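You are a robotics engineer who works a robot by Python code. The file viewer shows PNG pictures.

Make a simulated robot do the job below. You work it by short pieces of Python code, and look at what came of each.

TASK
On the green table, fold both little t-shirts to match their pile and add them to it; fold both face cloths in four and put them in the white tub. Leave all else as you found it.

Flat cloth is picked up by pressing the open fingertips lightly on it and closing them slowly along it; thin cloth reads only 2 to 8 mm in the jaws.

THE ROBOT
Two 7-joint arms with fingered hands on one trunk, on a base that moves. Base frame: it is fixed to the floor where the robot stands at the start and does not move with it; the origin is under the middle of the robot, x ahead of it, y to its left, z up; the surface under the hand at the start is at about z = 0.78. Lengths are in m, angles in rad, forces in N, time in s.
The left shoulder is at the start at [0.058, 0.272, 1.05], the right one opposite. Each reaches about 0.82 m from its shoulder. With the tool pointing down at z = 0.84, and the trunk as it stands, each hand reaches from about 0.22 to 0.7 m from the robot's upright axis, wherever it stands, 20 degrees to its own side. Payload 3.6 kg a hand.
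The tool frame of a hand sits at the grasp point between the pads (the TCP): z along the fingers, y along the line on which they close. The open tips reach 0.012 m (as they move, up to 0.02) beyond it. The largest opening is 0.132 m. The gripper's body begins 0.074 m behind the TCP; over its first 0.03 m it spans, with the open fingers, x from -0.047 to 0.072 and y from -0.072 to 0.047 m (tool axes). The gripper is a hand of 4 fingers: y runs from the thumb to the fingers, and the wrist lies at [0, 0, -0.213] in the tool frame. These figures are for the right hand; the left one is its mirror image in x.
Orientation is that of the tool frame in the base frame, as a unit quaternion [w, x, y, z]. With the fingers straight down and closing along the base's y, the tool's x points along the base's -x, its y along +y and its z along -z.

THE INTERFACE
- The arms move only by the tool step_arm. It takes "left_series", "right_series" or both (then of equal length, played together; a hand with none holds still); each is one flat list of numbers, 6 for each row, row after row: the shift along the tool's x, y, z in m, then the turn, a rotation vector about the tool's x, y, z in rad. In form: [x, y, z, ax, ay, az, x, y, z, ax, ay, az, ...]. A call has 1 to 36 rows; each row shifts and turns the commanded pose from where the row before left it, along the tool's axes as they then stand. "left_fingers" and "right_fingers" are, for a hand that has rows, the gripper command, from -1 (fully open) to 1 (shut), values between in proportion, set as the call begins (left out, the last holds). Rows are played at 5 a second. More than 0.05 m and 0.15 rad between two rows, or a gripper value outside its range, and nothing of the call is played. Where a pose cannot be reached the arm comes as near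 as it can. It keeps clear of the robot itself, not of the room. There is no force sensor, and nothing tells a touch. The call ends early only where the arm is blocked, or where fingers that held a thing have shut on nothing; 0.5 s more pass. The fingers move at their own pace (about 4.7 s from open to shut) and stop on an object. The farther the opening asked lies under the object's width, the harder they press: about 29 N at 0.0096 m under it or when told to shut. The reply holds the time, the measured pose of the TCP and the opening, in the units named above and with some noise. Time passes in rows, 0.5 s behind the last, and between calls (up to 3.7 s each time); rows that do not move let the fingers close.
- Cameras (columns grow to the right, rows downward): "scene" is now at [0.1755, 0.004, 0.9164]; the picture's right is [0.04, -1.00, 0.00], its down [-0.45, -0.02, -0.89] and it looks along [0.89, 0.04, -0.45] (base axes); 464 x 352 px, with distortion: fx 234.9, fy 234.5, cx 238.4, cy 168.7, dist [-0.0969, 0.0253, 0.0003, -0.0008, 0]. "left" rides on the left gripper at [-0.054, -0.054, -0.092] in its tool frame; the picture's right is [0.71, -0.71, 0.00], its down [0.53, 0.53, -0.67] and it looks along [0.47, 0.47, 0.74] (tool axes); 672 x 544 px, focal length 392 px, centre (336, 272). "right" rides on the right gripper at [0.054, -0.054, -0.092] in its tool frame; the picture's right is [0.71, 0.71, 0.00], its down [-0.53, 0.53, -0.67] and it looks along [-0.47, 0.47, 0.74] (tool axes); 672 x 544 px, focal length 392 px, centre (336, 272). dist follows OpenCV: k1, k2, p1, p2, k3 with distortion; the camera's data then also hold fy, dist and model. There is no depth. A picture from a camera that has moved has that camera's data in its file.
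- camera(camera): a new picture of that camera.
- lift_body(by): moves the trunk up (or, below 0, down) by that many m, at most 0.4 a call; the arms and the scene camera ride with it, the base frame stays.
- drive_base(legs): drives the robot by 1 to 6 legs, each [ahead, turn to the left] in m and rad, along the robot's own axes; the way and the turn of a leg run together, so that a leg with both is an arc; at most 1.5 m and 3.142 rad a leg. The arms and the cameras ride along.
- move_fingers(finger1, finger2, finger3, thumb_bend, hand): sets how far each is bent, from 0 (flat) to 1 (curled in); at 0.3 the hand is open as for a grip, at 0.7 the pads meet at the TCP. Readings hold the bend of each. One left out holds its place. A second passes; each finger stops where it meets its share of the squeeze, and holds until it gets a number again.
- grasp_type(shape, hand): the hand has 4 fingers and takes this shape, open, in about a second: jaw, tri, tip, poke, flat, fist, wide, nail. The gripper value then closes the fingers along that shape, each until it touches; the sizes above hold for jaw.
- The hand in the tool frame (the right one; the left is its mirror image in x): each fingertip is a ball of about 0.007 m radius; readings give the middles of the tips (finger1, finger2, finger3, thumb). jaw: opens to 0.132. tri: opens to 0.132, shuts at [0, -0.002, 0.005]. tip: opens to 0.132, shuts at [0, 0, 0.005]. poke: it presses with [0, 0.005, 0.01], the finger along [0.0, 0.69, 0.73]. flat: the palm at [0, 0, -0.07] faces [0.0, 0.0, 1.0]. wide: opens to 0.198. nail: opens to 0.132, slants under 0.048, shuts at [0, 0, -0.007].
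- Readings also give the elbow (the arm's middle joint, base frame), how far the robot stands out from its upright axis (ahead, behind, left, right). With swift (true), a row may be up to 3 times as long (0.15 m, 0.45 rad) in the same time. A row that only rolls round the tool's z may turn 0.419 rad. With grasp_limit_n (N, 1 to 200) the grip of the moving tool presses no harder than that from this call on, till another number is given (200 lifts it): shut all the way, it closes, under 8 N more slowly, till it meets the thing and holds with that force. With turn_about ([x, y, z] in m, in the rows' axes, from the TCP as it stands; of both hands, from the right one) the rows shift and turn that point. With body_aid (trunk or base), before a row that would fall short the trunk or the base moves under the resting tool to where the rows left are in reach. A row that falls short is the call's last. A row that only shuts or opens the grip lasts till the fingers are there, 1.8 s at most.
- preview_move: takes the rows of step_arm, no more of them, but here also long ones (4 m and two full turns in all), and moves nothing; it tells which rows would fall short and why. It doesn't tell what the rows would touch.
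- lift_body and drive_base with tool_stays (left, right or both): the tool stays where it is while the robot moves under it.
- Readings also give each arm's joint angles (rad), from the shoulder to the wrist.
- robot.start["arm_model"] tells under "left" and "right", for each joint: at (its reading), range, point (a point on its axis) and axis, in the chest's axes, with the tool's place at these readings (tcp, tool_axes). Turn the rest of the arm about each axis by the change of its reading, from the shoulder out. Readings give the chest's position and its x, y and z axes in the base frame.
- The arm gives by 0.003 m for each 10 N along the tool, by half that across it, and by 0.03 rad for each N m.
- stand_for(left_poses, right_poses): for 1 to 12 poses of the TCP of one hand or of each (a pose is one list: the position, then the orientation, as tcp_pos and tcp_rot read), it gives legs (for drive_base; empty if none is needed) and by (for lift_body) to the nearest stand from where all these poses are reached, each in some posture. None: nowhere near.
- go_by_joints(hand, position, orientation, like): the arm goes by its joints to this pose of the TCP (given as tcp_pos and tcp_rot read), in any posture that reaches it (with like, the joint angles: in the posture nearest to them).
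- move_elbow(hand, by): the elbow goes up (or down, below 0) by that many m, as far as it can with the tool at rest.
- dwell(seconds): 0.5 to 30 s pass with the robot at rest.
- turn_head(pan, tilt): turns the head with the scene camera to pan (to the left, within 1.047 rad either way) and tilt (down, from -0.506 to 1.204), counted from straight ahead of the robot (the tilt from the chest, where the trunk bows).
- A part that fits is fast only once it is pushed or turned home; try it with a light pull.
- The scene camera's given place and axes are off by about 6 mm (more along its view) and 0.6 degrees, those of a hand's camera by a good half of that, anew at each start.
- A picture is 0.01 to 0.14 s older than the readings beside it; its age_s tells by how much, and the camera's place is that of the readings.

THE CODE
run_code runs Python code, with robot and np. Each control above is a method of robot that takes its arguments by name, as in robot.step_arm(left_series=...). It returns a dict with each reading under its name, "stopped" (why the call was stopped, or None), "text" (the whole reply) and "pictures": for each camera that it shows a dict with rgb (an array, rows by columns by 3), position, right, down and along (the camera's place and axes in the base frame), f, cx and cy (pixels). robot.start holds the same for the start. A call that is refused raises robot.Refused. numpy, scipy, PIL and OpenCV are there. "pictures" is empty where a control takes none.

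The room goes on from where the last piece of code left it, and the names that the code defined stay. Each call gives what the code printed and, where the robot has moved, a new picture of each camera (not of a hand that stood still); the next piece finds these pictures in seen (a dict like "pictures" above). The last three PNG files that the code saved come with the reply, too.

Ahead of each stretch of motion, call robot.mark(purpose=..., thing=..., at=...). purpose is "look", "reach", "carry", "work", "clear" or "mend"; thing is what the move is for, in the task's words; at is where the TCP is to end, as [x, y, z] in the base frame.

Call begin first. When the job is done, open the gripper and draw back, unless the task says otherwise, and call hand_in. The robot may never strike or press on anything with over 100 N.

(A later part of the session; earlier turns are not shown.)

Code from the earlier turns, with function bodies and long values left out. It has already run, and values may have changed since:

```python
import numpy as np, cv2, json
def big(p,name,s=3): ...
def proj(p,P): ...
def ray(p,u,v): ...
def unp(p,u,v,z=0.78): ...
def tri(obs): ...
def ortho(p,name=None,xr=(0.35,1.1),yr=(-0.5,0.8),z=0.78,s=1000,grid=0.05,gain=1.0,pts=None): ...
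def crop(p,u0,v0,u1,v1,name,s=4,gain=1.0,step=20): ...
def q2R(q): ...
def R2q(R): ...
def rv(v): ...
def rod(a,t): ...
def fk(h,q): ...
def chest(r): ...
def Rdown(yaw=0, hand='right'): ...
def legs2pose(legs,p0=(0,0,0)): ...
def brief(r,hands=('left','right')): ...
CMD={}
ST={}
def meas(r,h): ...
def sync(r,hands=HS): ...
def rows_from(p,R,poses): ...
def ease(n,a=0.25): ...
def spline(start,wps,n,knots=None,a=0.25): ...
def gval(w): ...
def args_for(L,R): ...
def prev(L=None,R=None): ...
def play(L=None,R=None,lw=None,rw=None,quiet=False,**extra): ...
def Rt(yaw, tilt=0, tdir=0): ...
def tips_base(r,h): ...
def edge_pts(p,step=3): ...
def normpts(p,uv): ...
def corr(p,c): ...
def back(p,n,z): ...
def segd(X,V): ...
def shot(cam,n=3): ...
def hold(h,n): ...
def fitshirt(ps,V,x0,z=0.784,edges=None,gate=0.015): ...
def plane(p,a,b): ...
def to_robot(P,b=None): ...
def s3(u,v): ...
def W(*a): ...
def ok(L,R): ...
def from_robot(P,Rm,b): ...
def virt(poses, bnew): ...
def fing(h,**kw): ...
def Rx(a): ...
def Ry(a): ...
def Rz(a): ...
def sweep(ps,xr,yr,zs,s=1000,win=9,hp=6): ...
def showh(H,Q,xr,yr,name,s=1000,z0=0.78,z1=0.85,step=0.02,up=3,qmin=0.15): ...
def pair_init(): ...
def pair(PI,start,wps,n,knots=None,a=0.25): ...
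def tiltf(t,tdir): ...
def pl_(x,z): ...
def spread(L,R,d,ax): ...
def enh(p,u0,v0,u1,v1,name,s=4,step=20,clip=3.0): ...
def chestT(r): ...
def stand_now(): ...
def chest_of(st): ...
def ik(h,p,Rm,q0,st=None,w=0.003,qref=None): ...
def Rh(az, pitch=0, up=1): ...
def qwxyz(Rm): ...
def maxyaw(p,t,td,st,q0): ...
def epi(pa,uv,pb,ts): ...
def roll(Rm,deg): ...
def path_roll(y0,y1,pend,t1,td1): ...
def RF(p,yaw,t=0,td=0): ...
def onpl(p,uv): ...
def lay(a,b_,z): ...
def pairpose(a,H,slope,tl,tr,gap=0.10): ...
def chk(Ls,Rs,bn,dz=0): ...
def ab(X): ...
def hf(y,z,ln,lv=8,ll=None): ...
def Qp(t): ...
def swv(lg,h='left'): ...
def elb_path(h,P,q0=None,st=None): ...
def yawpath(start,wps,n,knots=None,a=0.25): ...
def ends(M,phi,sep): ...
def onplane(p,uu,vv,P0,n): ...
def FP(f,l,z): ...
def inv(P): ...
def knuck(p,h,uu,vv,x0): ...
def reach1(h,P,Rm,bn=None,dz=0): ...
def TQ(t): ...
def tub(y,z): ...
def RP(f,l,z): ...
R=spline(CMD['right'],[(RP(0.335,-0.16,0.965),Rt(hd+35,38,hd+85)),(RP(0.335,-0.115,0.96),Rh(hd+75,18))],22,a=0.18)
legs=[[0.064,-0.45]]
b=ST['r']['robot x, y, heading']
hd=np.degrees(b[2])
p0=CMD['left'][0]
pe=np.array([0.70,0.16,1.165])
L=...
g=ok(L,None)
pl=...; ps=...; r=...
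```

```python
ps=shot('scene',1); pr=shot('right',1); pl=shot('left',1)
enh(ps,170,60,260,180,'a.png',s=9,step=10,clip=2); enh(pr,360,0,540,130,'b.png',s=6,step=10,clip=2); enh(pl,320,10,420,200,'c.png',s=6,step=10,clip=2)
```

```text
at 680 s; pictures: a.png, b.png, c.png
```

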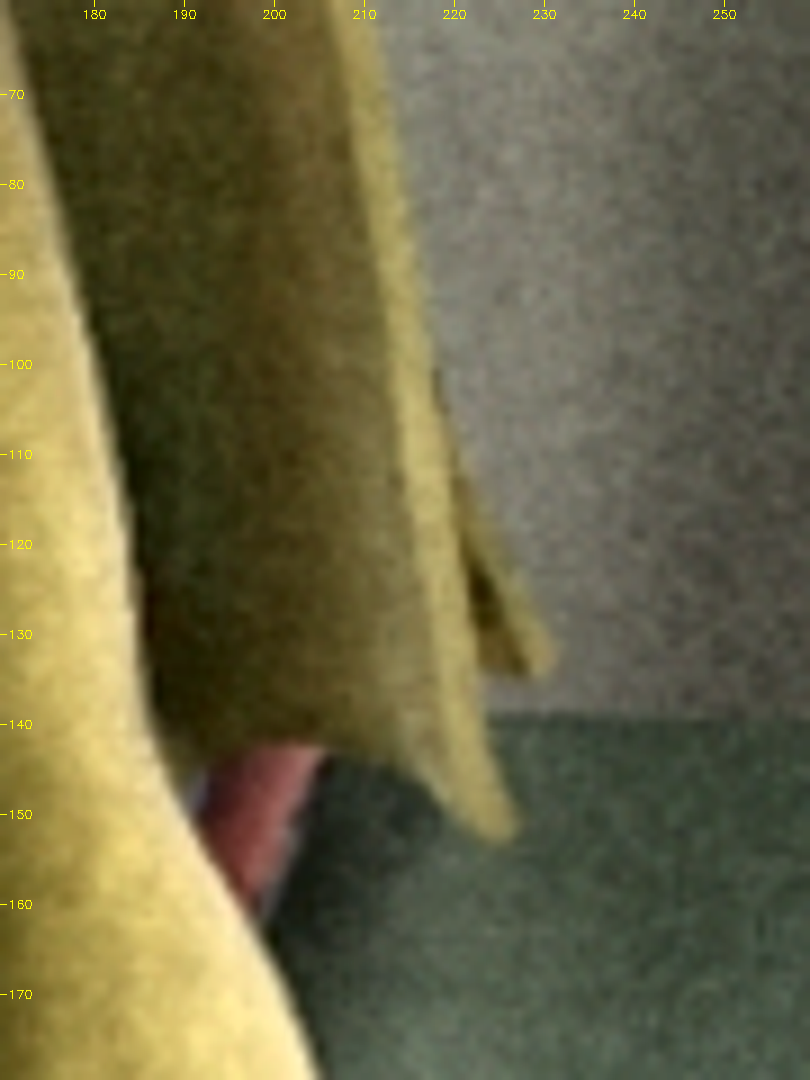

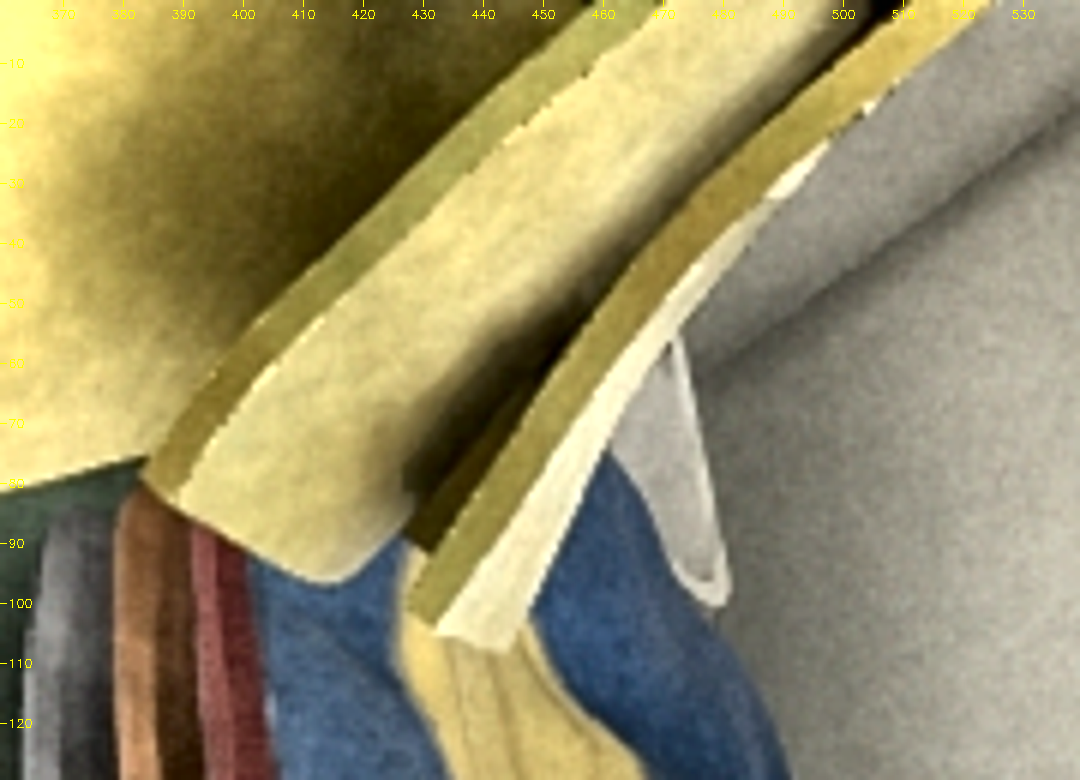

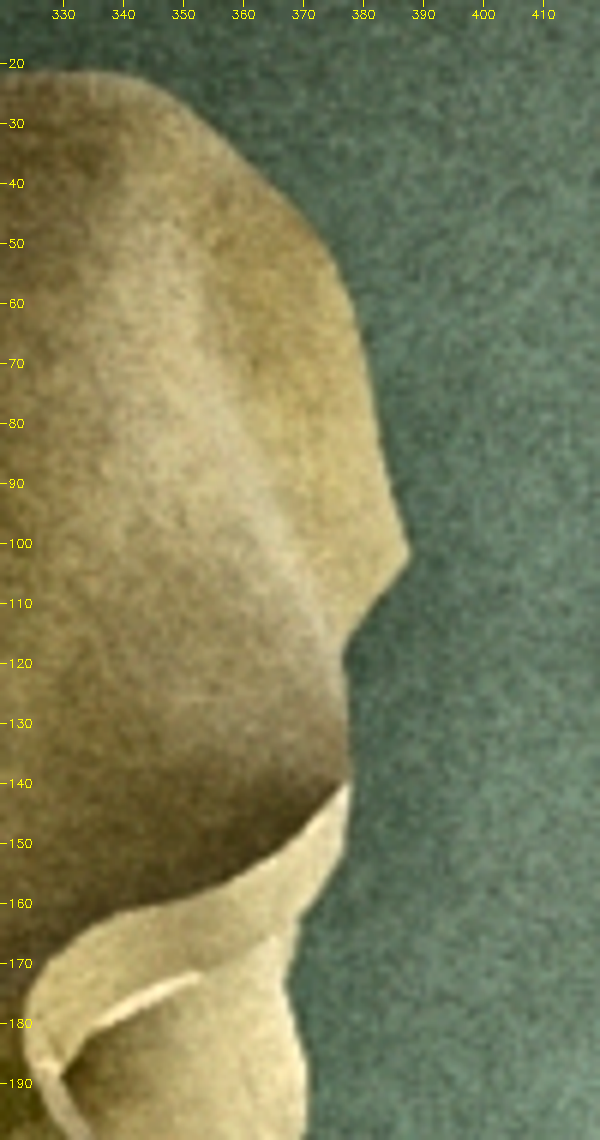

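```python
Bp=tri([(ps,229.5,134),(pr,430,103),(pl,387.5,101)]); print('B',Bp)
print('B2',tri([(ps,229.5,134),(pr,430,103)]))
Dp=tri([(ps,225,152.5),(pr,386,81)]); print('D',Dp)
print('D lower bend',tri([(ps,205,142),(pr,415,96)]))
for z in (0.925,0.935): print(z,[unp(pl,a,b_,z).round(3) for a,b_ in [(387,101),(382,78),(376,56),(360,37),(343,23),(300,21)]])
print('bottom',tri([(ps,155,245),(pr,258,75)]))
for v in (120,105,90,70): 
    uu={120:224,105:219.5,90:216,70:212}[v]
print([onplane(pr,a,b_,Bp[0],np.array([0,1.,0])).round(3) for a,b_ in [(430,103),(450,70),(480,30),(515,0)]])
print([onplane(pr,a,b_,Dp[0],np.array([0,1.,0])).round(3) for a,b_ in [(386,81),(410,50),(440,20),(462,0)]])
```

```text
B (array([0.7228, 0.1045, 0.9505]), [array([-0.3, -0.9]), array([-3.8, -2.1]), array([ 2.7, -1.2])])
B2 (array([0.7251, 0.1045, 0.9498]), [array([-0.1, -1.2]), array([-2.3,  1. ])])
D (array([0.6966, 0.1065, 0.9407]), [array([-0.1, -1.1]), array([-2. ,  0.8])])
D lower bend (array([0.7371, 0.1361, 0.9321]), [array([-0.1, -0.8]), array([-1.4,  0.6])])
0.925 [array([0.717, 0.099, 0.925]), array([0.731, 0.111, 0.925]), array([0.743, 0.123, 0.925]), array([0.749, 0.14 , 0.925]), array([0.752, 0.156, 0.925]), array([0.74 , 0.185, 0.925])]
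0.935 [array([0.719, 0.102, 0.935]), array([0.732, 0.114, 0.935]), array([0.744, 0.125, 0.935]), array([0.75 , 0.142, 0.935]), array([0.753, 0.157, 0.935]), array([0.741, 0.185, 0.935])]
bottom (array([0.6679, 0.195 , 0.8236]), [array([-0.6, -3.8]), array([-5.6,  1.1])])
[array([0.726, 0.104, 0.951]), array([0.715, 0.104, 0.971]), array([0.707, 0.104, 0.994]), array([0.706, 0.104, 1.012])]
[array([0.697, 0.107, 0.942]), array([0.692, 0.107, 0.963]), array([0.69 , 0.107, 0.982]), array([0.69 , 0.107, 0.995])]
at 680 s; pictures: none, as the robot has not moved
```

```python
Rg=Rh(58,10); G=np.array([0.7347,0.1095,0.963])
robot.mark(purpose='reach',thing='yellow face cloth, second corner',at=G.tolist())
R=spline(CMD['right'],[((0.712,0.072,0.966),Rg)],10)
g=ok(None,R+spline(R[-1],[(G,Rg)],4)); print(g)
if g[0]:
    r=play(None,R,rw=0.022); brief(r,('right',))
    ps=shot('scene',2); pr=shot('right',2); pl=shot('left',2)
    enh(pr,200,60,500,360,'a.png',s=3,clip=2.0); enh(pl,320,10,480,200,'b.png',s=5,clip=2.0); enh(ps,170,60,320,200,'c.png',s=6,step=10,clip=2)
    T=tips_base(r,'right'); print(proj(pr,[Bp[0],Dp[0],G]),T,proj(pl,T),proj(ps,T))
```

```text
(True, 'every row is in reach')
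right at [0.712  0.072  0.9661] err [ 0.     -0.      0.0001] rot [-0.     0.     0.005] w 0.0214 tips [-0.0002  0.0181  0.0047  0.0002 -0.0173  0.0053]
t 682.2 stopped None base [0.3091, 0.0706, 0.021] chest [0.3143, 0.0716, 1.1605] out [0.48, 0.26, 0.41, 0.53]
  right [0.712, 0.072, 0.9661] [-0.313, 0.669, 0.373, 0.561] w 0.0214 bend [0.05, 0.63, 0.09, 0.64] q [1.117, 0.895, -1.583, 2.25, 2.569, 0.653, 0.215] elb [0.606, -0.3811, 1.0951]
[[289.9675 202.1898]
 [211.2629 197.2125]
 [331.6313 179.7227]] [[0.7157 0.0783 1.0616]
 [0.7298 0.0664 0.9651]
 [0.6999 0.0538 0.8765]
 [0.7    0.0856 0.9654]] [[458.7362 181.107 ]
 [441.7701 117.0494]
 [410.0695 125.0458]
 [400.4773 143.412 ]] [[257.3008  21.8864]
 [263.5712 119.9682]
 [269.4866 199.0343]
 [245.436  129.2326]]
at 682 s; pictures: scene, right, a.png, b.png, c.png
```

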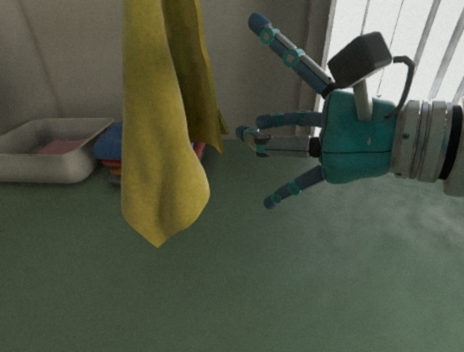

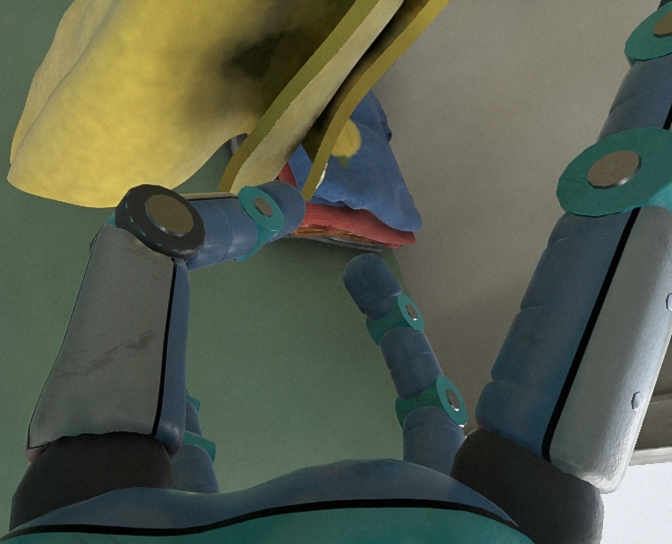

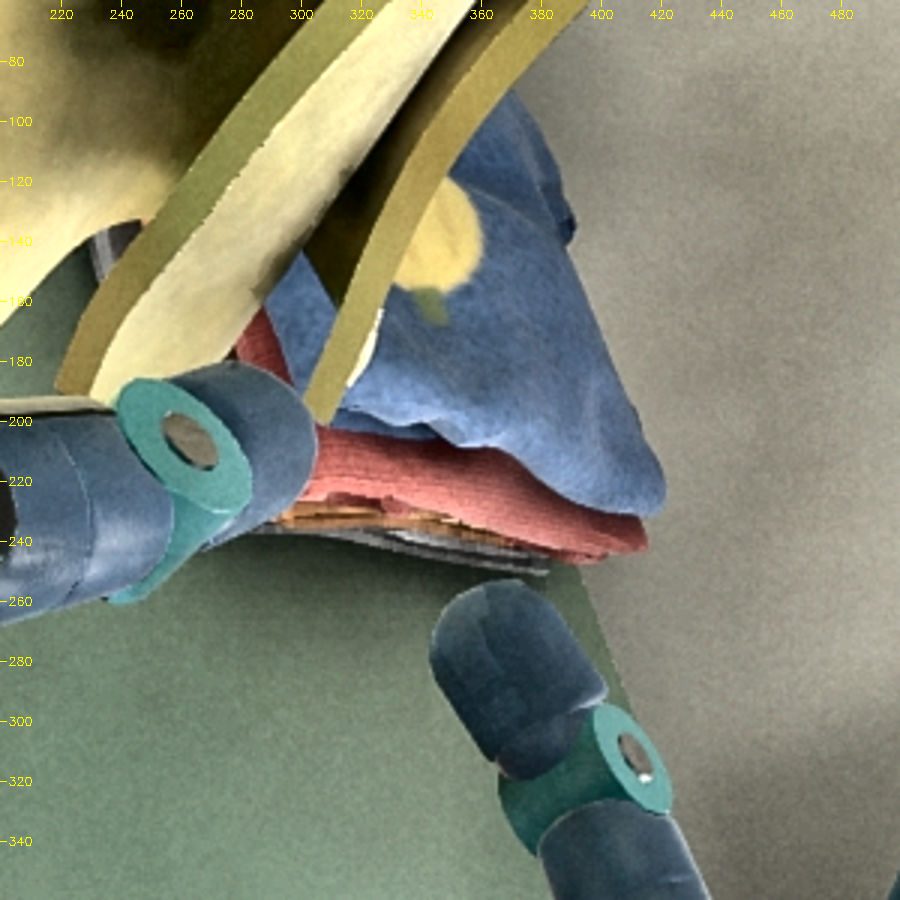

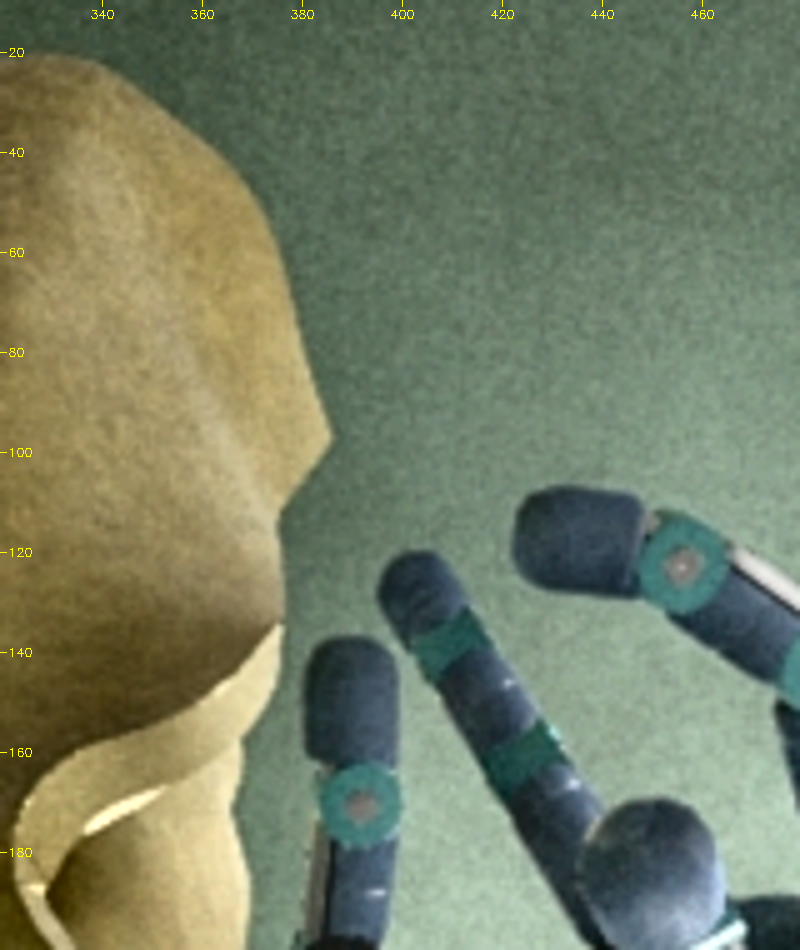

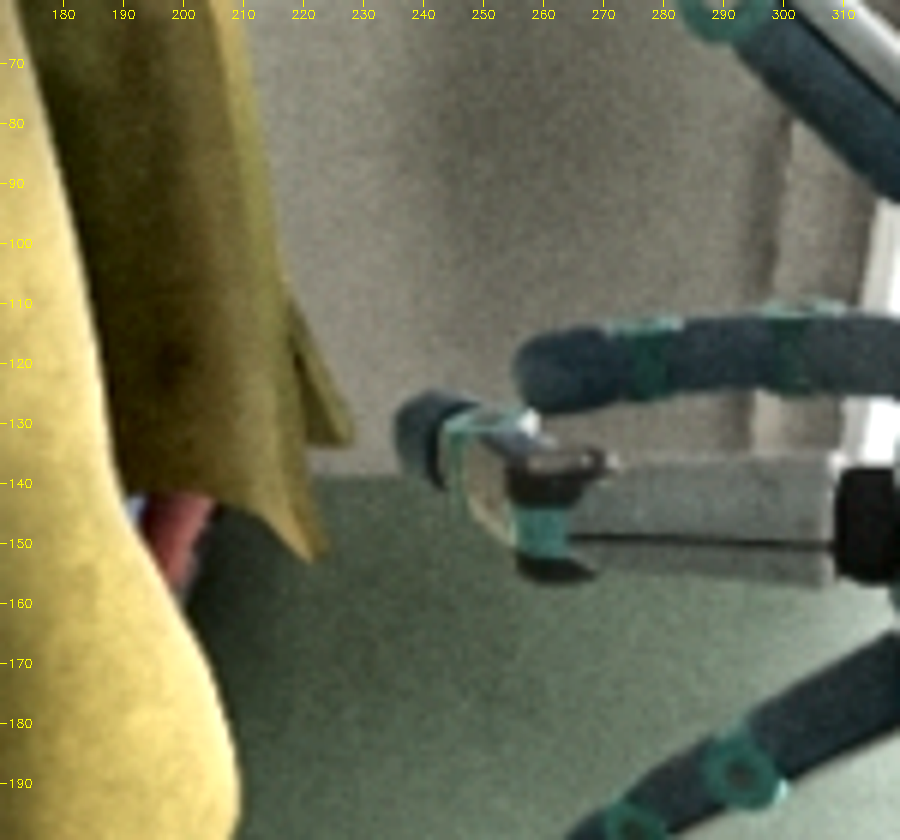

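```python
th=tri([(pl,390,145),(ps,241,131.5)]); f2=tri([(pl,431.5,117),(ps,262,121.5)]); print('thumb',th,th[0]-T[3],'f2',f2,f2[0]-T[1])
off=((th[0]-T[3])+(f2[0]-T[1]))/2
B3=tri([(pl,386,96.5),(ps,227,133)]); print('B seen',B3,'in right frame',B3[0]-off, proj(pr,B3[0]-off))
print('B with right cam',tri([(pr,305,198),(pl,386,96.5),(ps,227,133)]))
print('D',tri([(pr,224,190),(ps,222,152)]))
o=np.array(pr['position'])
for z in (0.945,0.95,0.955): print(z,unp(pr,305,198,z),unp(pr,224,190,z-0.009))
```

```text
thumb (array([0.6956, 0.0909, 0.9642]), [array([1.5, 0.5]), array([-1.1,  0.3])]) [-0.0045  0.0054 -0.0012] f2 (array([0.7266, 0.0704, 0.9634]), [array([3. , 1.3]), array([-2.1,  0.7])]) [-0.0032  0.004  -0.0016]
B seen (array([0.7238, 0.1077, 0.9499]), [array([0.9, 0.2]), array([-0.6,  0.2])]) in right frame [0.7276 0.103  0.9513] [301.8048 206.9125]
B with right cam (array([0.7257, 0.1073, 0.9514]), [array([-9.5, -1.9]), array([ 3. , -1.5]), array([-0. , -1.7])])
D (array([0.7033, 0.1114, 0.9377]), [array([-2.5,  3.7]), array([-0.8, -1.2])])
0.945 [0.7384 0.1133 0.945 ] [0.706  0.1147 0.936 ]
0.95 [0.7324 0.1089 0.95  ] [0.7021 0.1106 0.941 ]
0.955 [0.7263 0.1044 0.955 ] [0.6983 0.1065 0.946 ]
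at 682 s; pictures: none, as the robot has not moved
```

```python
G=np.array([0.7395,0.1115,0.965])
R=spline(CMD['right'],[((0.7225,0.087,0.966),Rg),(G,Rg)],9)
r=play(None,R)
ps=shot('scene',2); pr=shot('right',2); pl=shot('left',2)
enh(pr,200,60,500,360,'a.png',s=3,clip=2.0); enh(pl,320,10,480,200,'b.png',s=5,clip=2.0); enh(ps,170,60,320,200,'c.png',s=6,step=10,clip=2)
```

```text
right at [0.7396 0.1115 0.9647] err [ 0.0001 -0.     -0.0003] rot [0.    0.002 0.003] w 0.0214 tips [-0.0002  0.0181  0.0047  0.0002 -0.0173  0.0053]
at 686 s; pictures: scene, right, a.png, b.png, c.png
```

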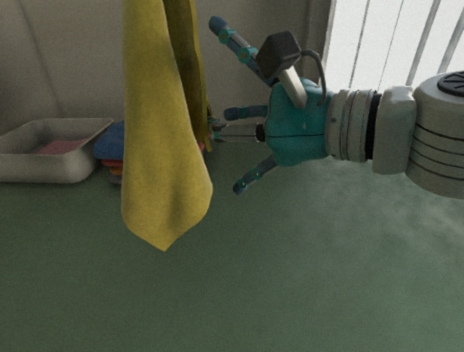

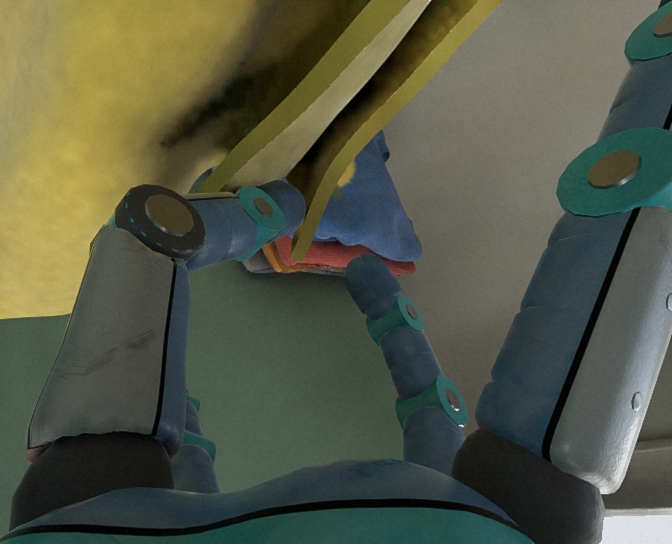

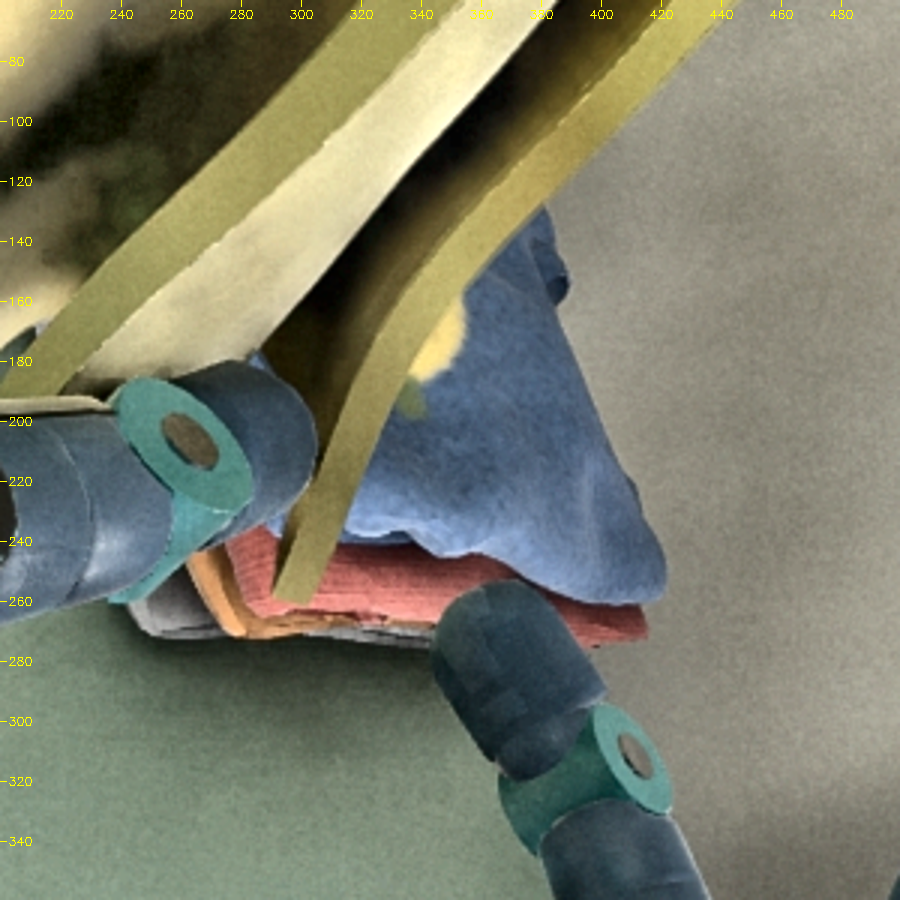

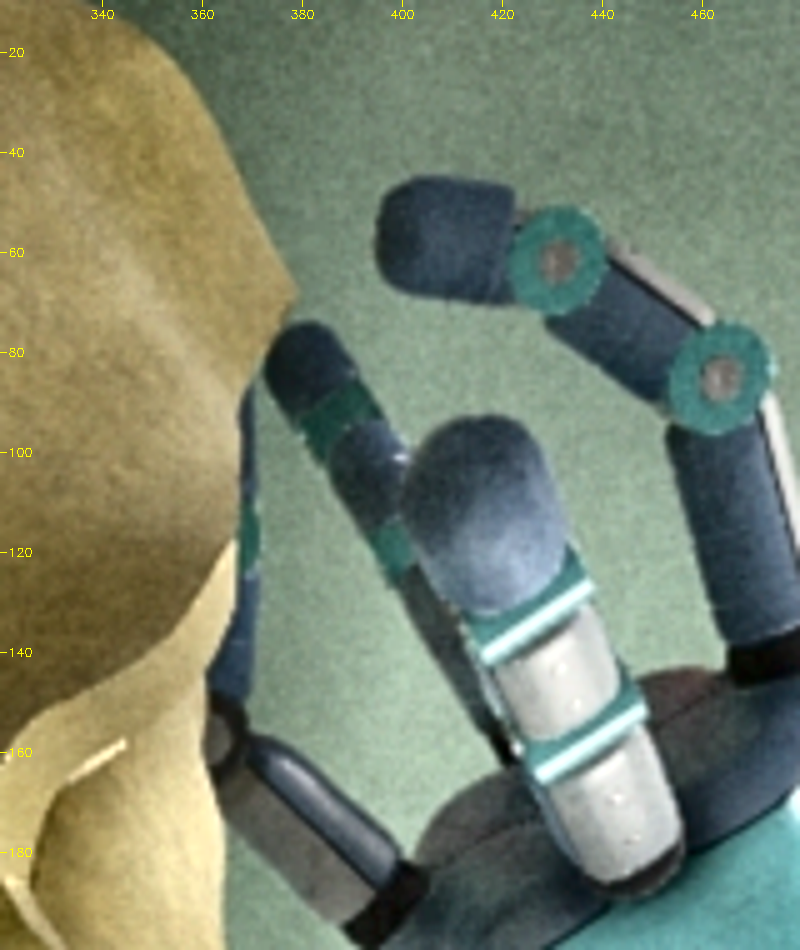

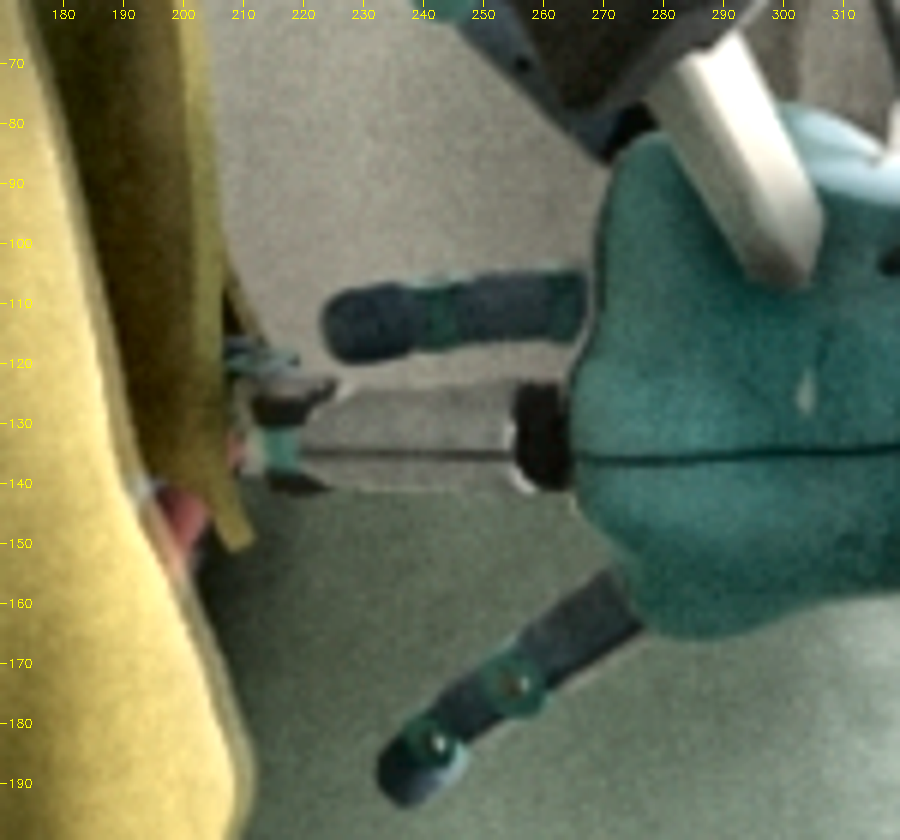

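```python
def tri_off(obs,offs):
    # rays of other cameras moved by -offs into the right hand's frame
    ob=[]
    for (p,a,b_),o in zip(obs,offs):
        q=dict(p); q['position']=np.array(p['position'])-o; ob.append((q,a,b_))
    return tri(ob)
T=tips_base(ST['r'],'right'); f2=tri([(pl,404.5,57),(ps,229,113.5)]); off=f2[0]-T[1]; print(off)
Bq=tri_off([(pr,297,260),(pl,379,68)],[0*off,off]); P,Rm=CMD['right']; print(Bq,'tool',Rm.T@(Bq[0]-P))
for uv in [(330,175),(355,140),(400,90)]: print(Rm.T@(onplane(pr,*uv,Bq[0],Rm[:,1])-P))
```

```text
[-0.0039  0.0042 -0.0013]
(array([0.7428, 0.1184, 0.9514]), [array([-0.4, -0.4]), array([0.3, 0. ])]) tool [-0.012  -0.0009  0.0099]
[ 0.0031 -0.0009  0.0479]
[ 0.0168 -0.0009  0.0578]
[ 0.04   -0.0009  0.0641]
at 686 s; pictures: none, as the robot has not moved
```

```python
Rg2=Rh(86,10); G2=np.array([0.7505,0.1185,0.965])
R=spline(CMD['right'],[(G2,Rg2)],8)+[(G2,Rg2)]*2
g=ok(None,R); print(g)
if g[0]:
    r=play(None,R)
    ps=shot('scene',1); pr=shot('right',1); pl=shot('left',1)
    enh(pr,200,100,500,400,'a.png',s=3,clip=2.0); enh(pl,320,10,480,200,'b.png',s=5,clip=2.0)
```

```text
(True, 'every row is in reach')
right at [0.7507 0.1183 0.9648] err [ 0.0002 -0.0002 -0.0002] rot [-0.002  0.002  0.001] w 0.0218 tips [-0.0002  0.0181  0.0047  0.0002 -0.0173  0.0053]
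at 688 s; pictures: scene, right, a.png, b.png
```

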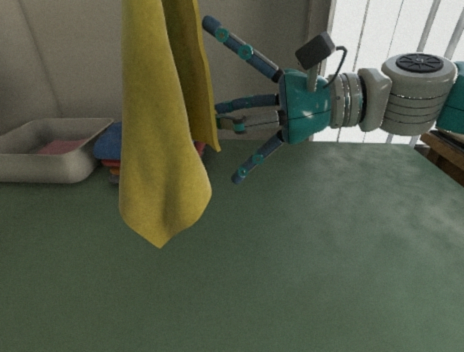

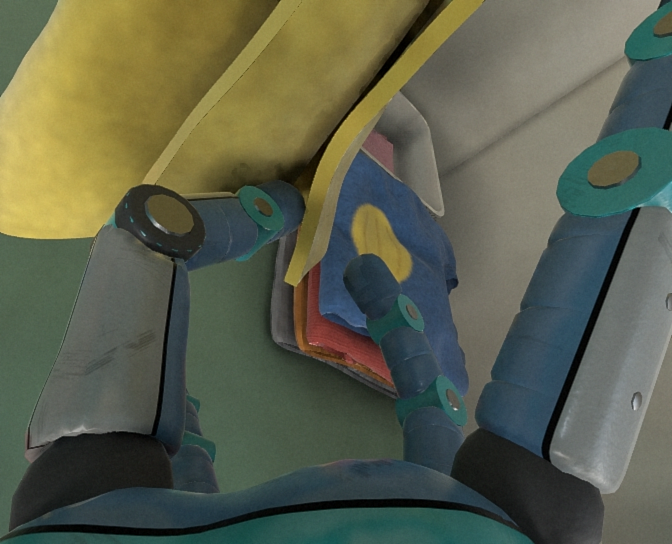

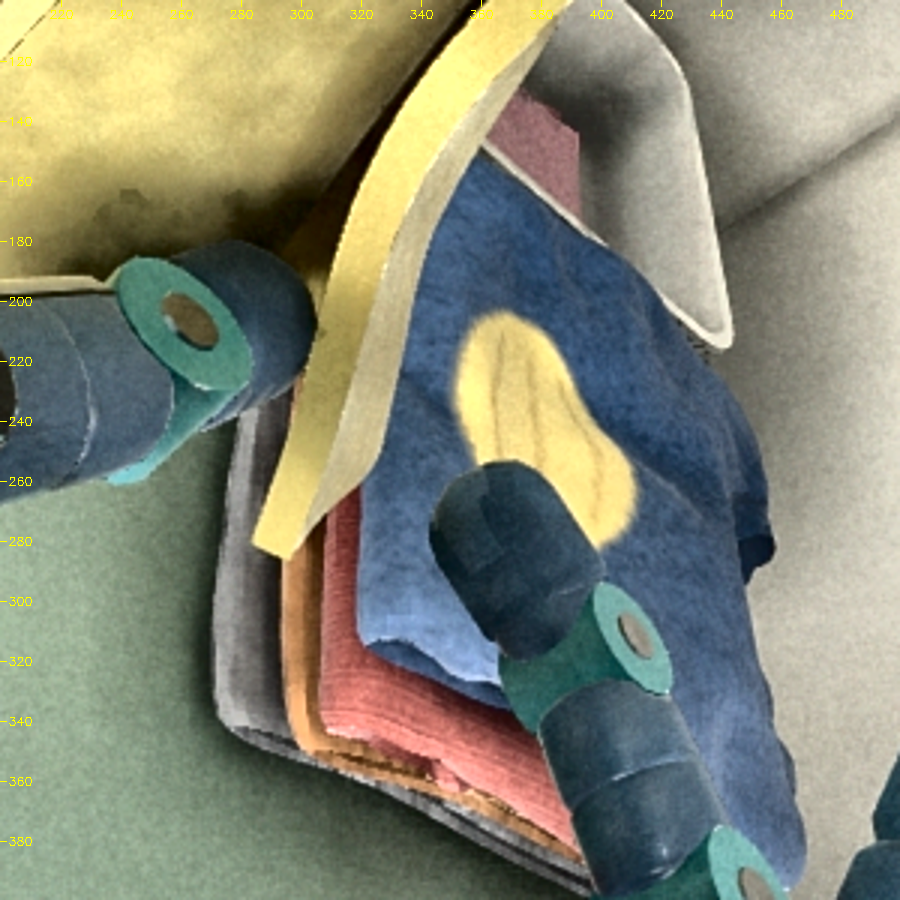

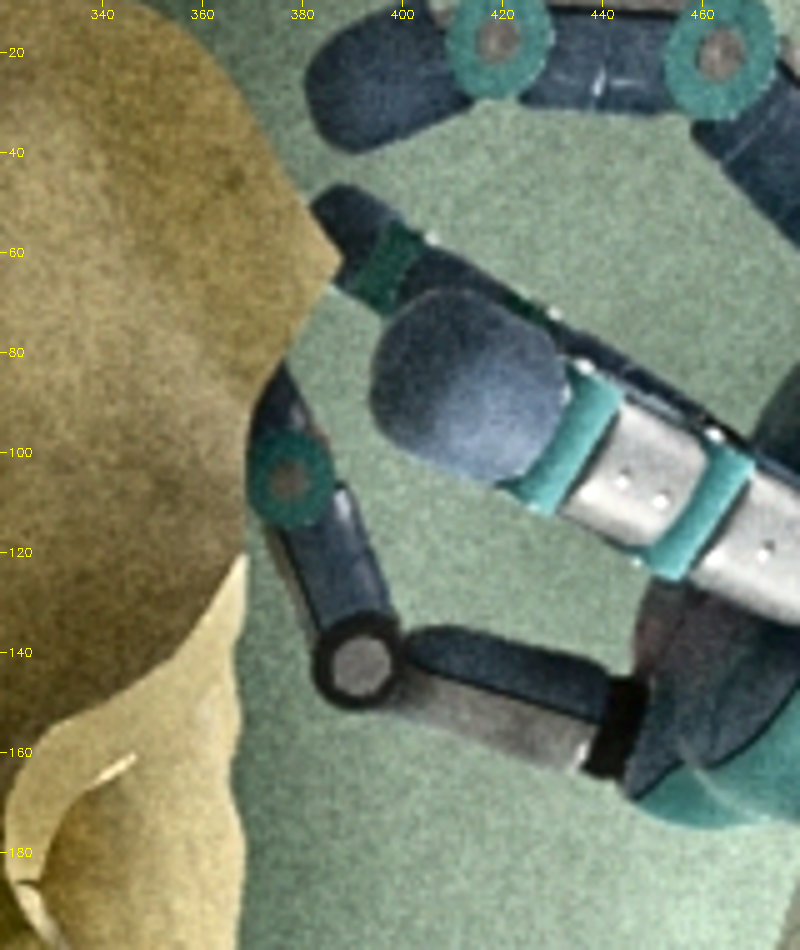

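```python
Bq=tri_off([(pr,290,284),(pl,388,61)],[0*off,off]); P,Rm=CMD['right']; print(Bq,'tool',Rm.T@(Bq[0]-P))
e1=tri_off([(pr,325,253),(pl,368,28)],[0*off,off]); print(e1,Rm.T@(e1[0]-P))
e2=tri_off([(pr,316,200),(pl,371,88)],[0*off,off]); print(e2,Rm.T@(e2[0]-P))
T=tips_base(ST['r'],'right'); print(proj(pl,T+off))
pl2=shot('left',1); enh(pl2,320,10,480,200,'b.png',s=5,clip=2.0)
```

```text
(array([0.7494, 0.1151, 0.9525]), [array([0.3, 0.5]), array([-0.2,  0.2])]) tool [-0.0129 -0.0009 -0.0013]
(array([0.762 , 0.1373, 0.9516]), [array([-0.5, -0.7]), array([ 0.4, -0.3])]) [-0.0098  0.0101  0.0216]
(array([0.7338, 0.123 , 0.9786]), [array([-4.6, -6.3]), array([ 2.4, -2. ])]) [ 0.014 -0.017  0.001]
[[408.8277  86.2859]
 [396.3293  29.4729]
 [390.2267  56.4595]
 [368.3548  80.3818]]
at 688 s; pictures: b.png
```

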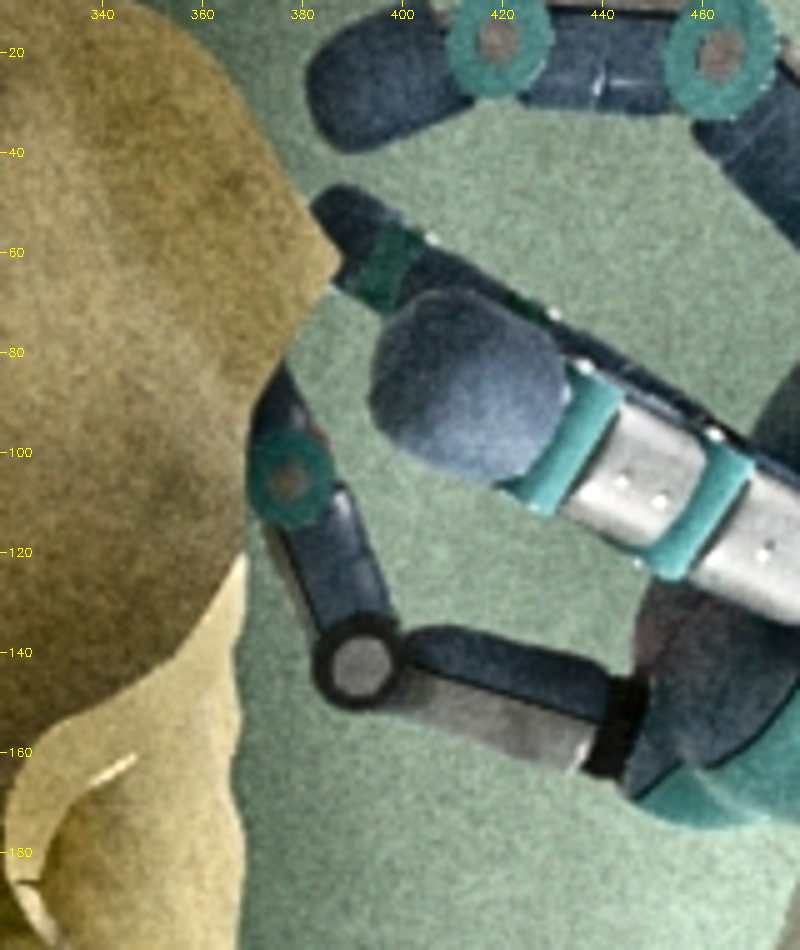

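```python
Rg3=Rh(92,10); G3=np.array([0.7555,0.1345,0.9645])
R=spline(CMD['right'],[(G3,Rg3)],5)+[(G3,Rg3)]
r=play(None,R)
ps=shot('scene',1); pr=shot('right',1); pl=shot('left',1)
enh(pr,200,100,500,400,'a.png',s=3,clip=2.0); enh(pl,310,0,470,180,'b.png',s=5,clip=2.0)
```

```text
right at [0.755  0.1343 0.9642] err [-0.0005 -0.0002 -0.0003] rot [-0.002 -0.001  0.005] w 0.0218 tips [-0.0002  0.0181  0.0047  0.0002 -0.0173  0.0053]
at 690 s; pictures: scene, right, a.png, b.png
```

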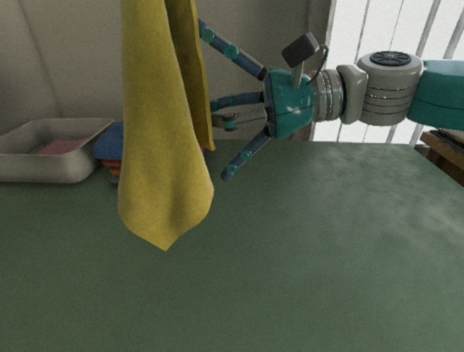

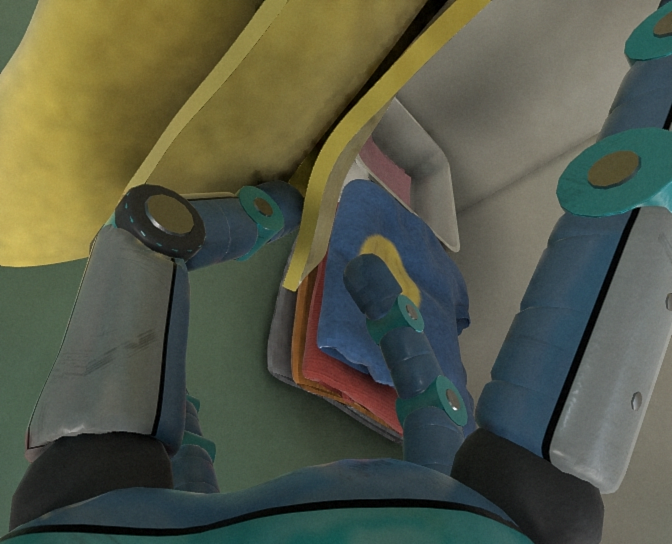

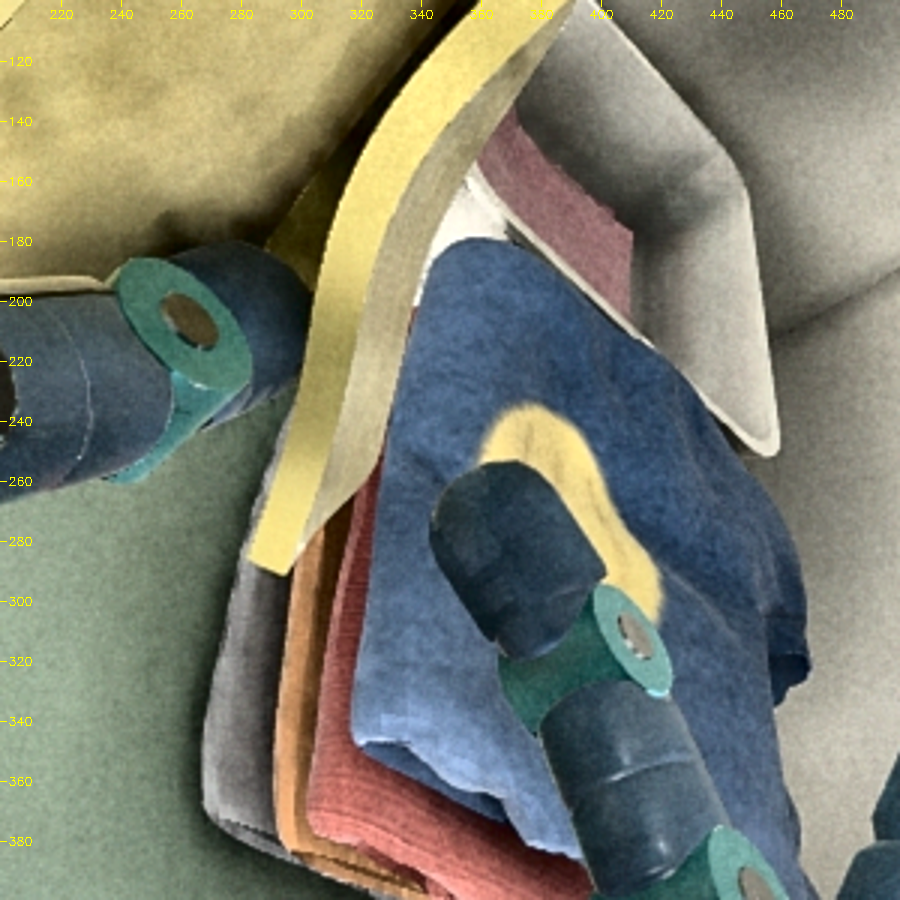

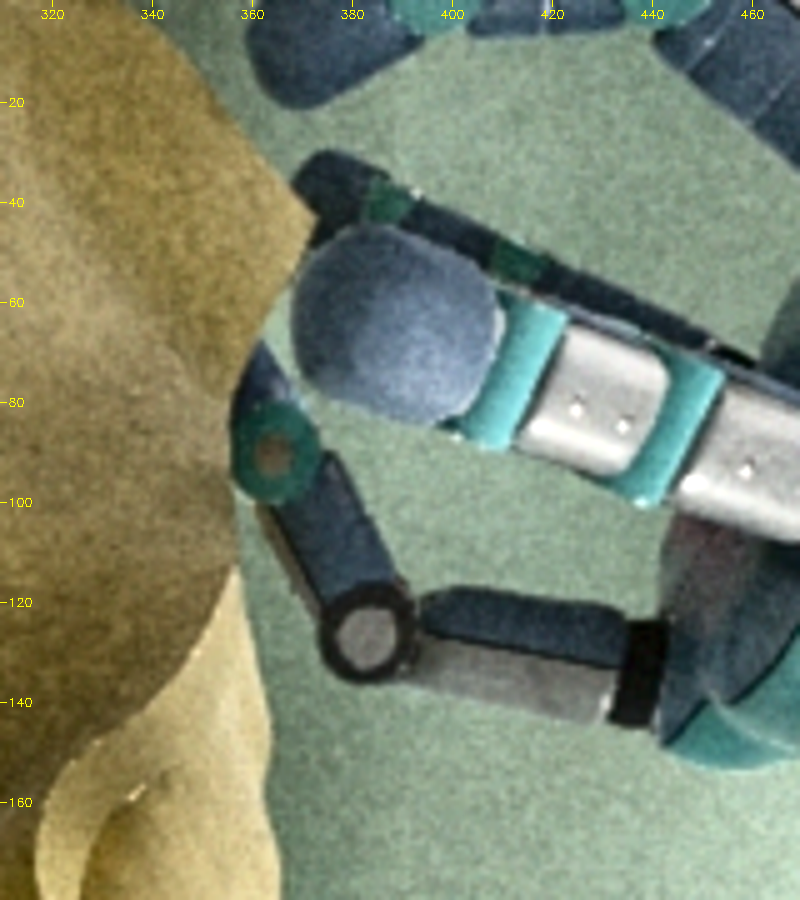

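```python
r=fing('right',finger1=0.0,finger2=0.60,finger3=0.0,thumb_bend=0.71)
ps=shot('scene',1); pr=shot('right',1); pl=shot('left',1)
enh(pr,200,100,500,400,'a.png',s=3,clip=2.0); enh(pl,310,0,470,180,'b.png',s=5,clip=2.0)
```

```text
right w 0.086 bend [0.0, 0.6, 0.0, 0.71] tips [[0.0978, -0.0003, -0.0122], [0.0003, 0.0239, 0.0046], [-0.0994, 0.0004, -0.0131], [0.0004, -0.0051, 0.0041]] at [0.7549, 0.1343, 0.9642] None
at 691 s; pictures: scene, right, a.png, b.png
```

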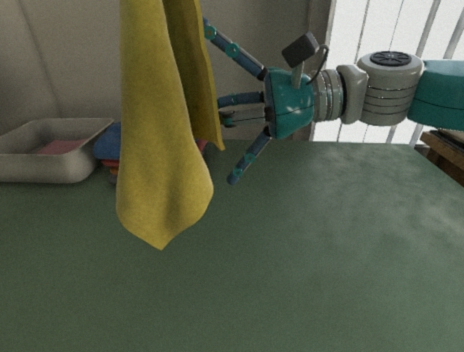

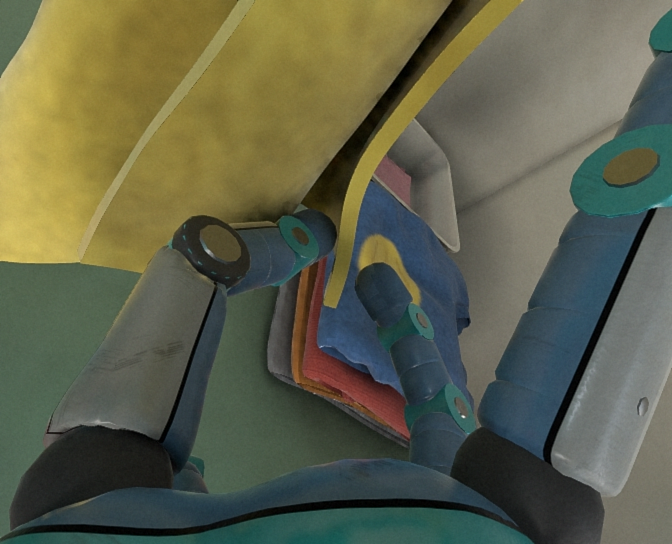

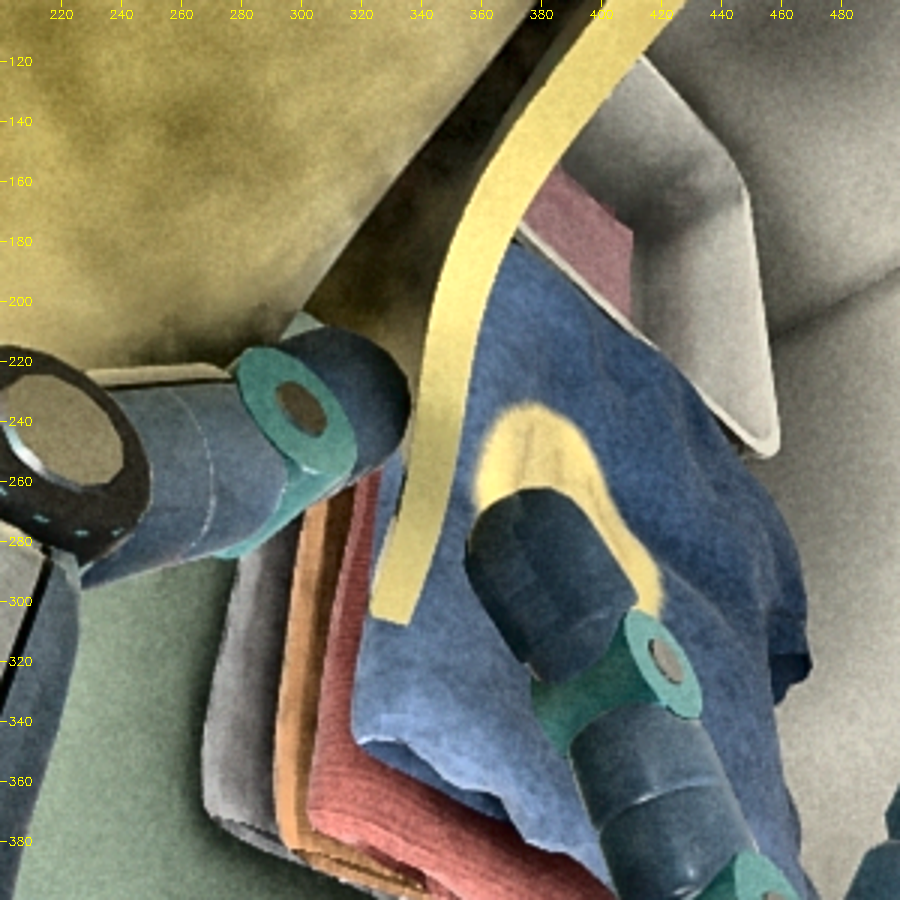

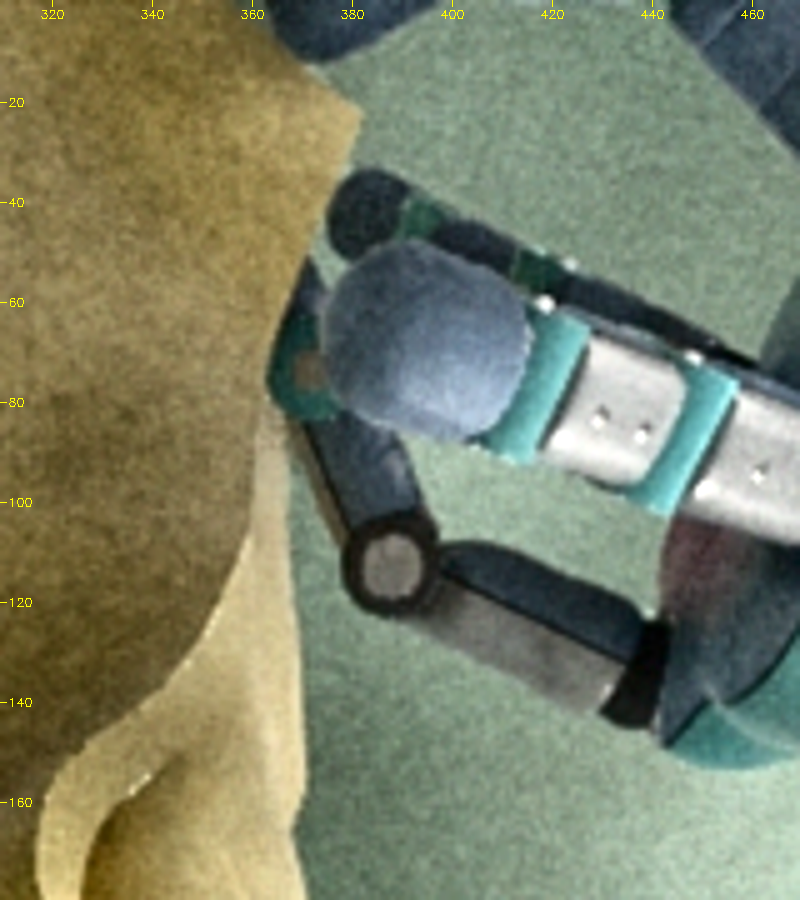

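```python
r=play(None,spline(CMD['right'],[(G3+[-0.001,0.009,0],Rg3)],3))
r=fing('right',finger1=0.0,finger2=0.76,finger3=0.0,thumb_bend=0.76)
ps=shot('scene',1); pr=shot('right',1); pl=shot('left',1)
enh(pr,200,100,500,400,'a.png',s=3,clip=2.0); enh(pl,300,0,460,180,'b.png',s=5,clip=2.0)
```

```text
right at [0.7549 0.1439 0.9645] err [0.0004 0.0004 0.    ] rot [-0.002  0.001  0.003] w 0.086 tips [ 0.0003  0.0239  0.0046  0.0004 -0.0051  0.0041]
right w 0.0853 bend [0.0, 0.66, 0.04, 0.72] tips [[0.0978, -0.0003, -0.0122], [0.0, 0.0132, 0.0055], [-0.0973, -0.0009, -0.011], [0.0002, -0.002, 0.002]] at [0.7549, 0.1437, 0.9644] None
at 695 s; pictures: scene, right, a.png, b.png
```

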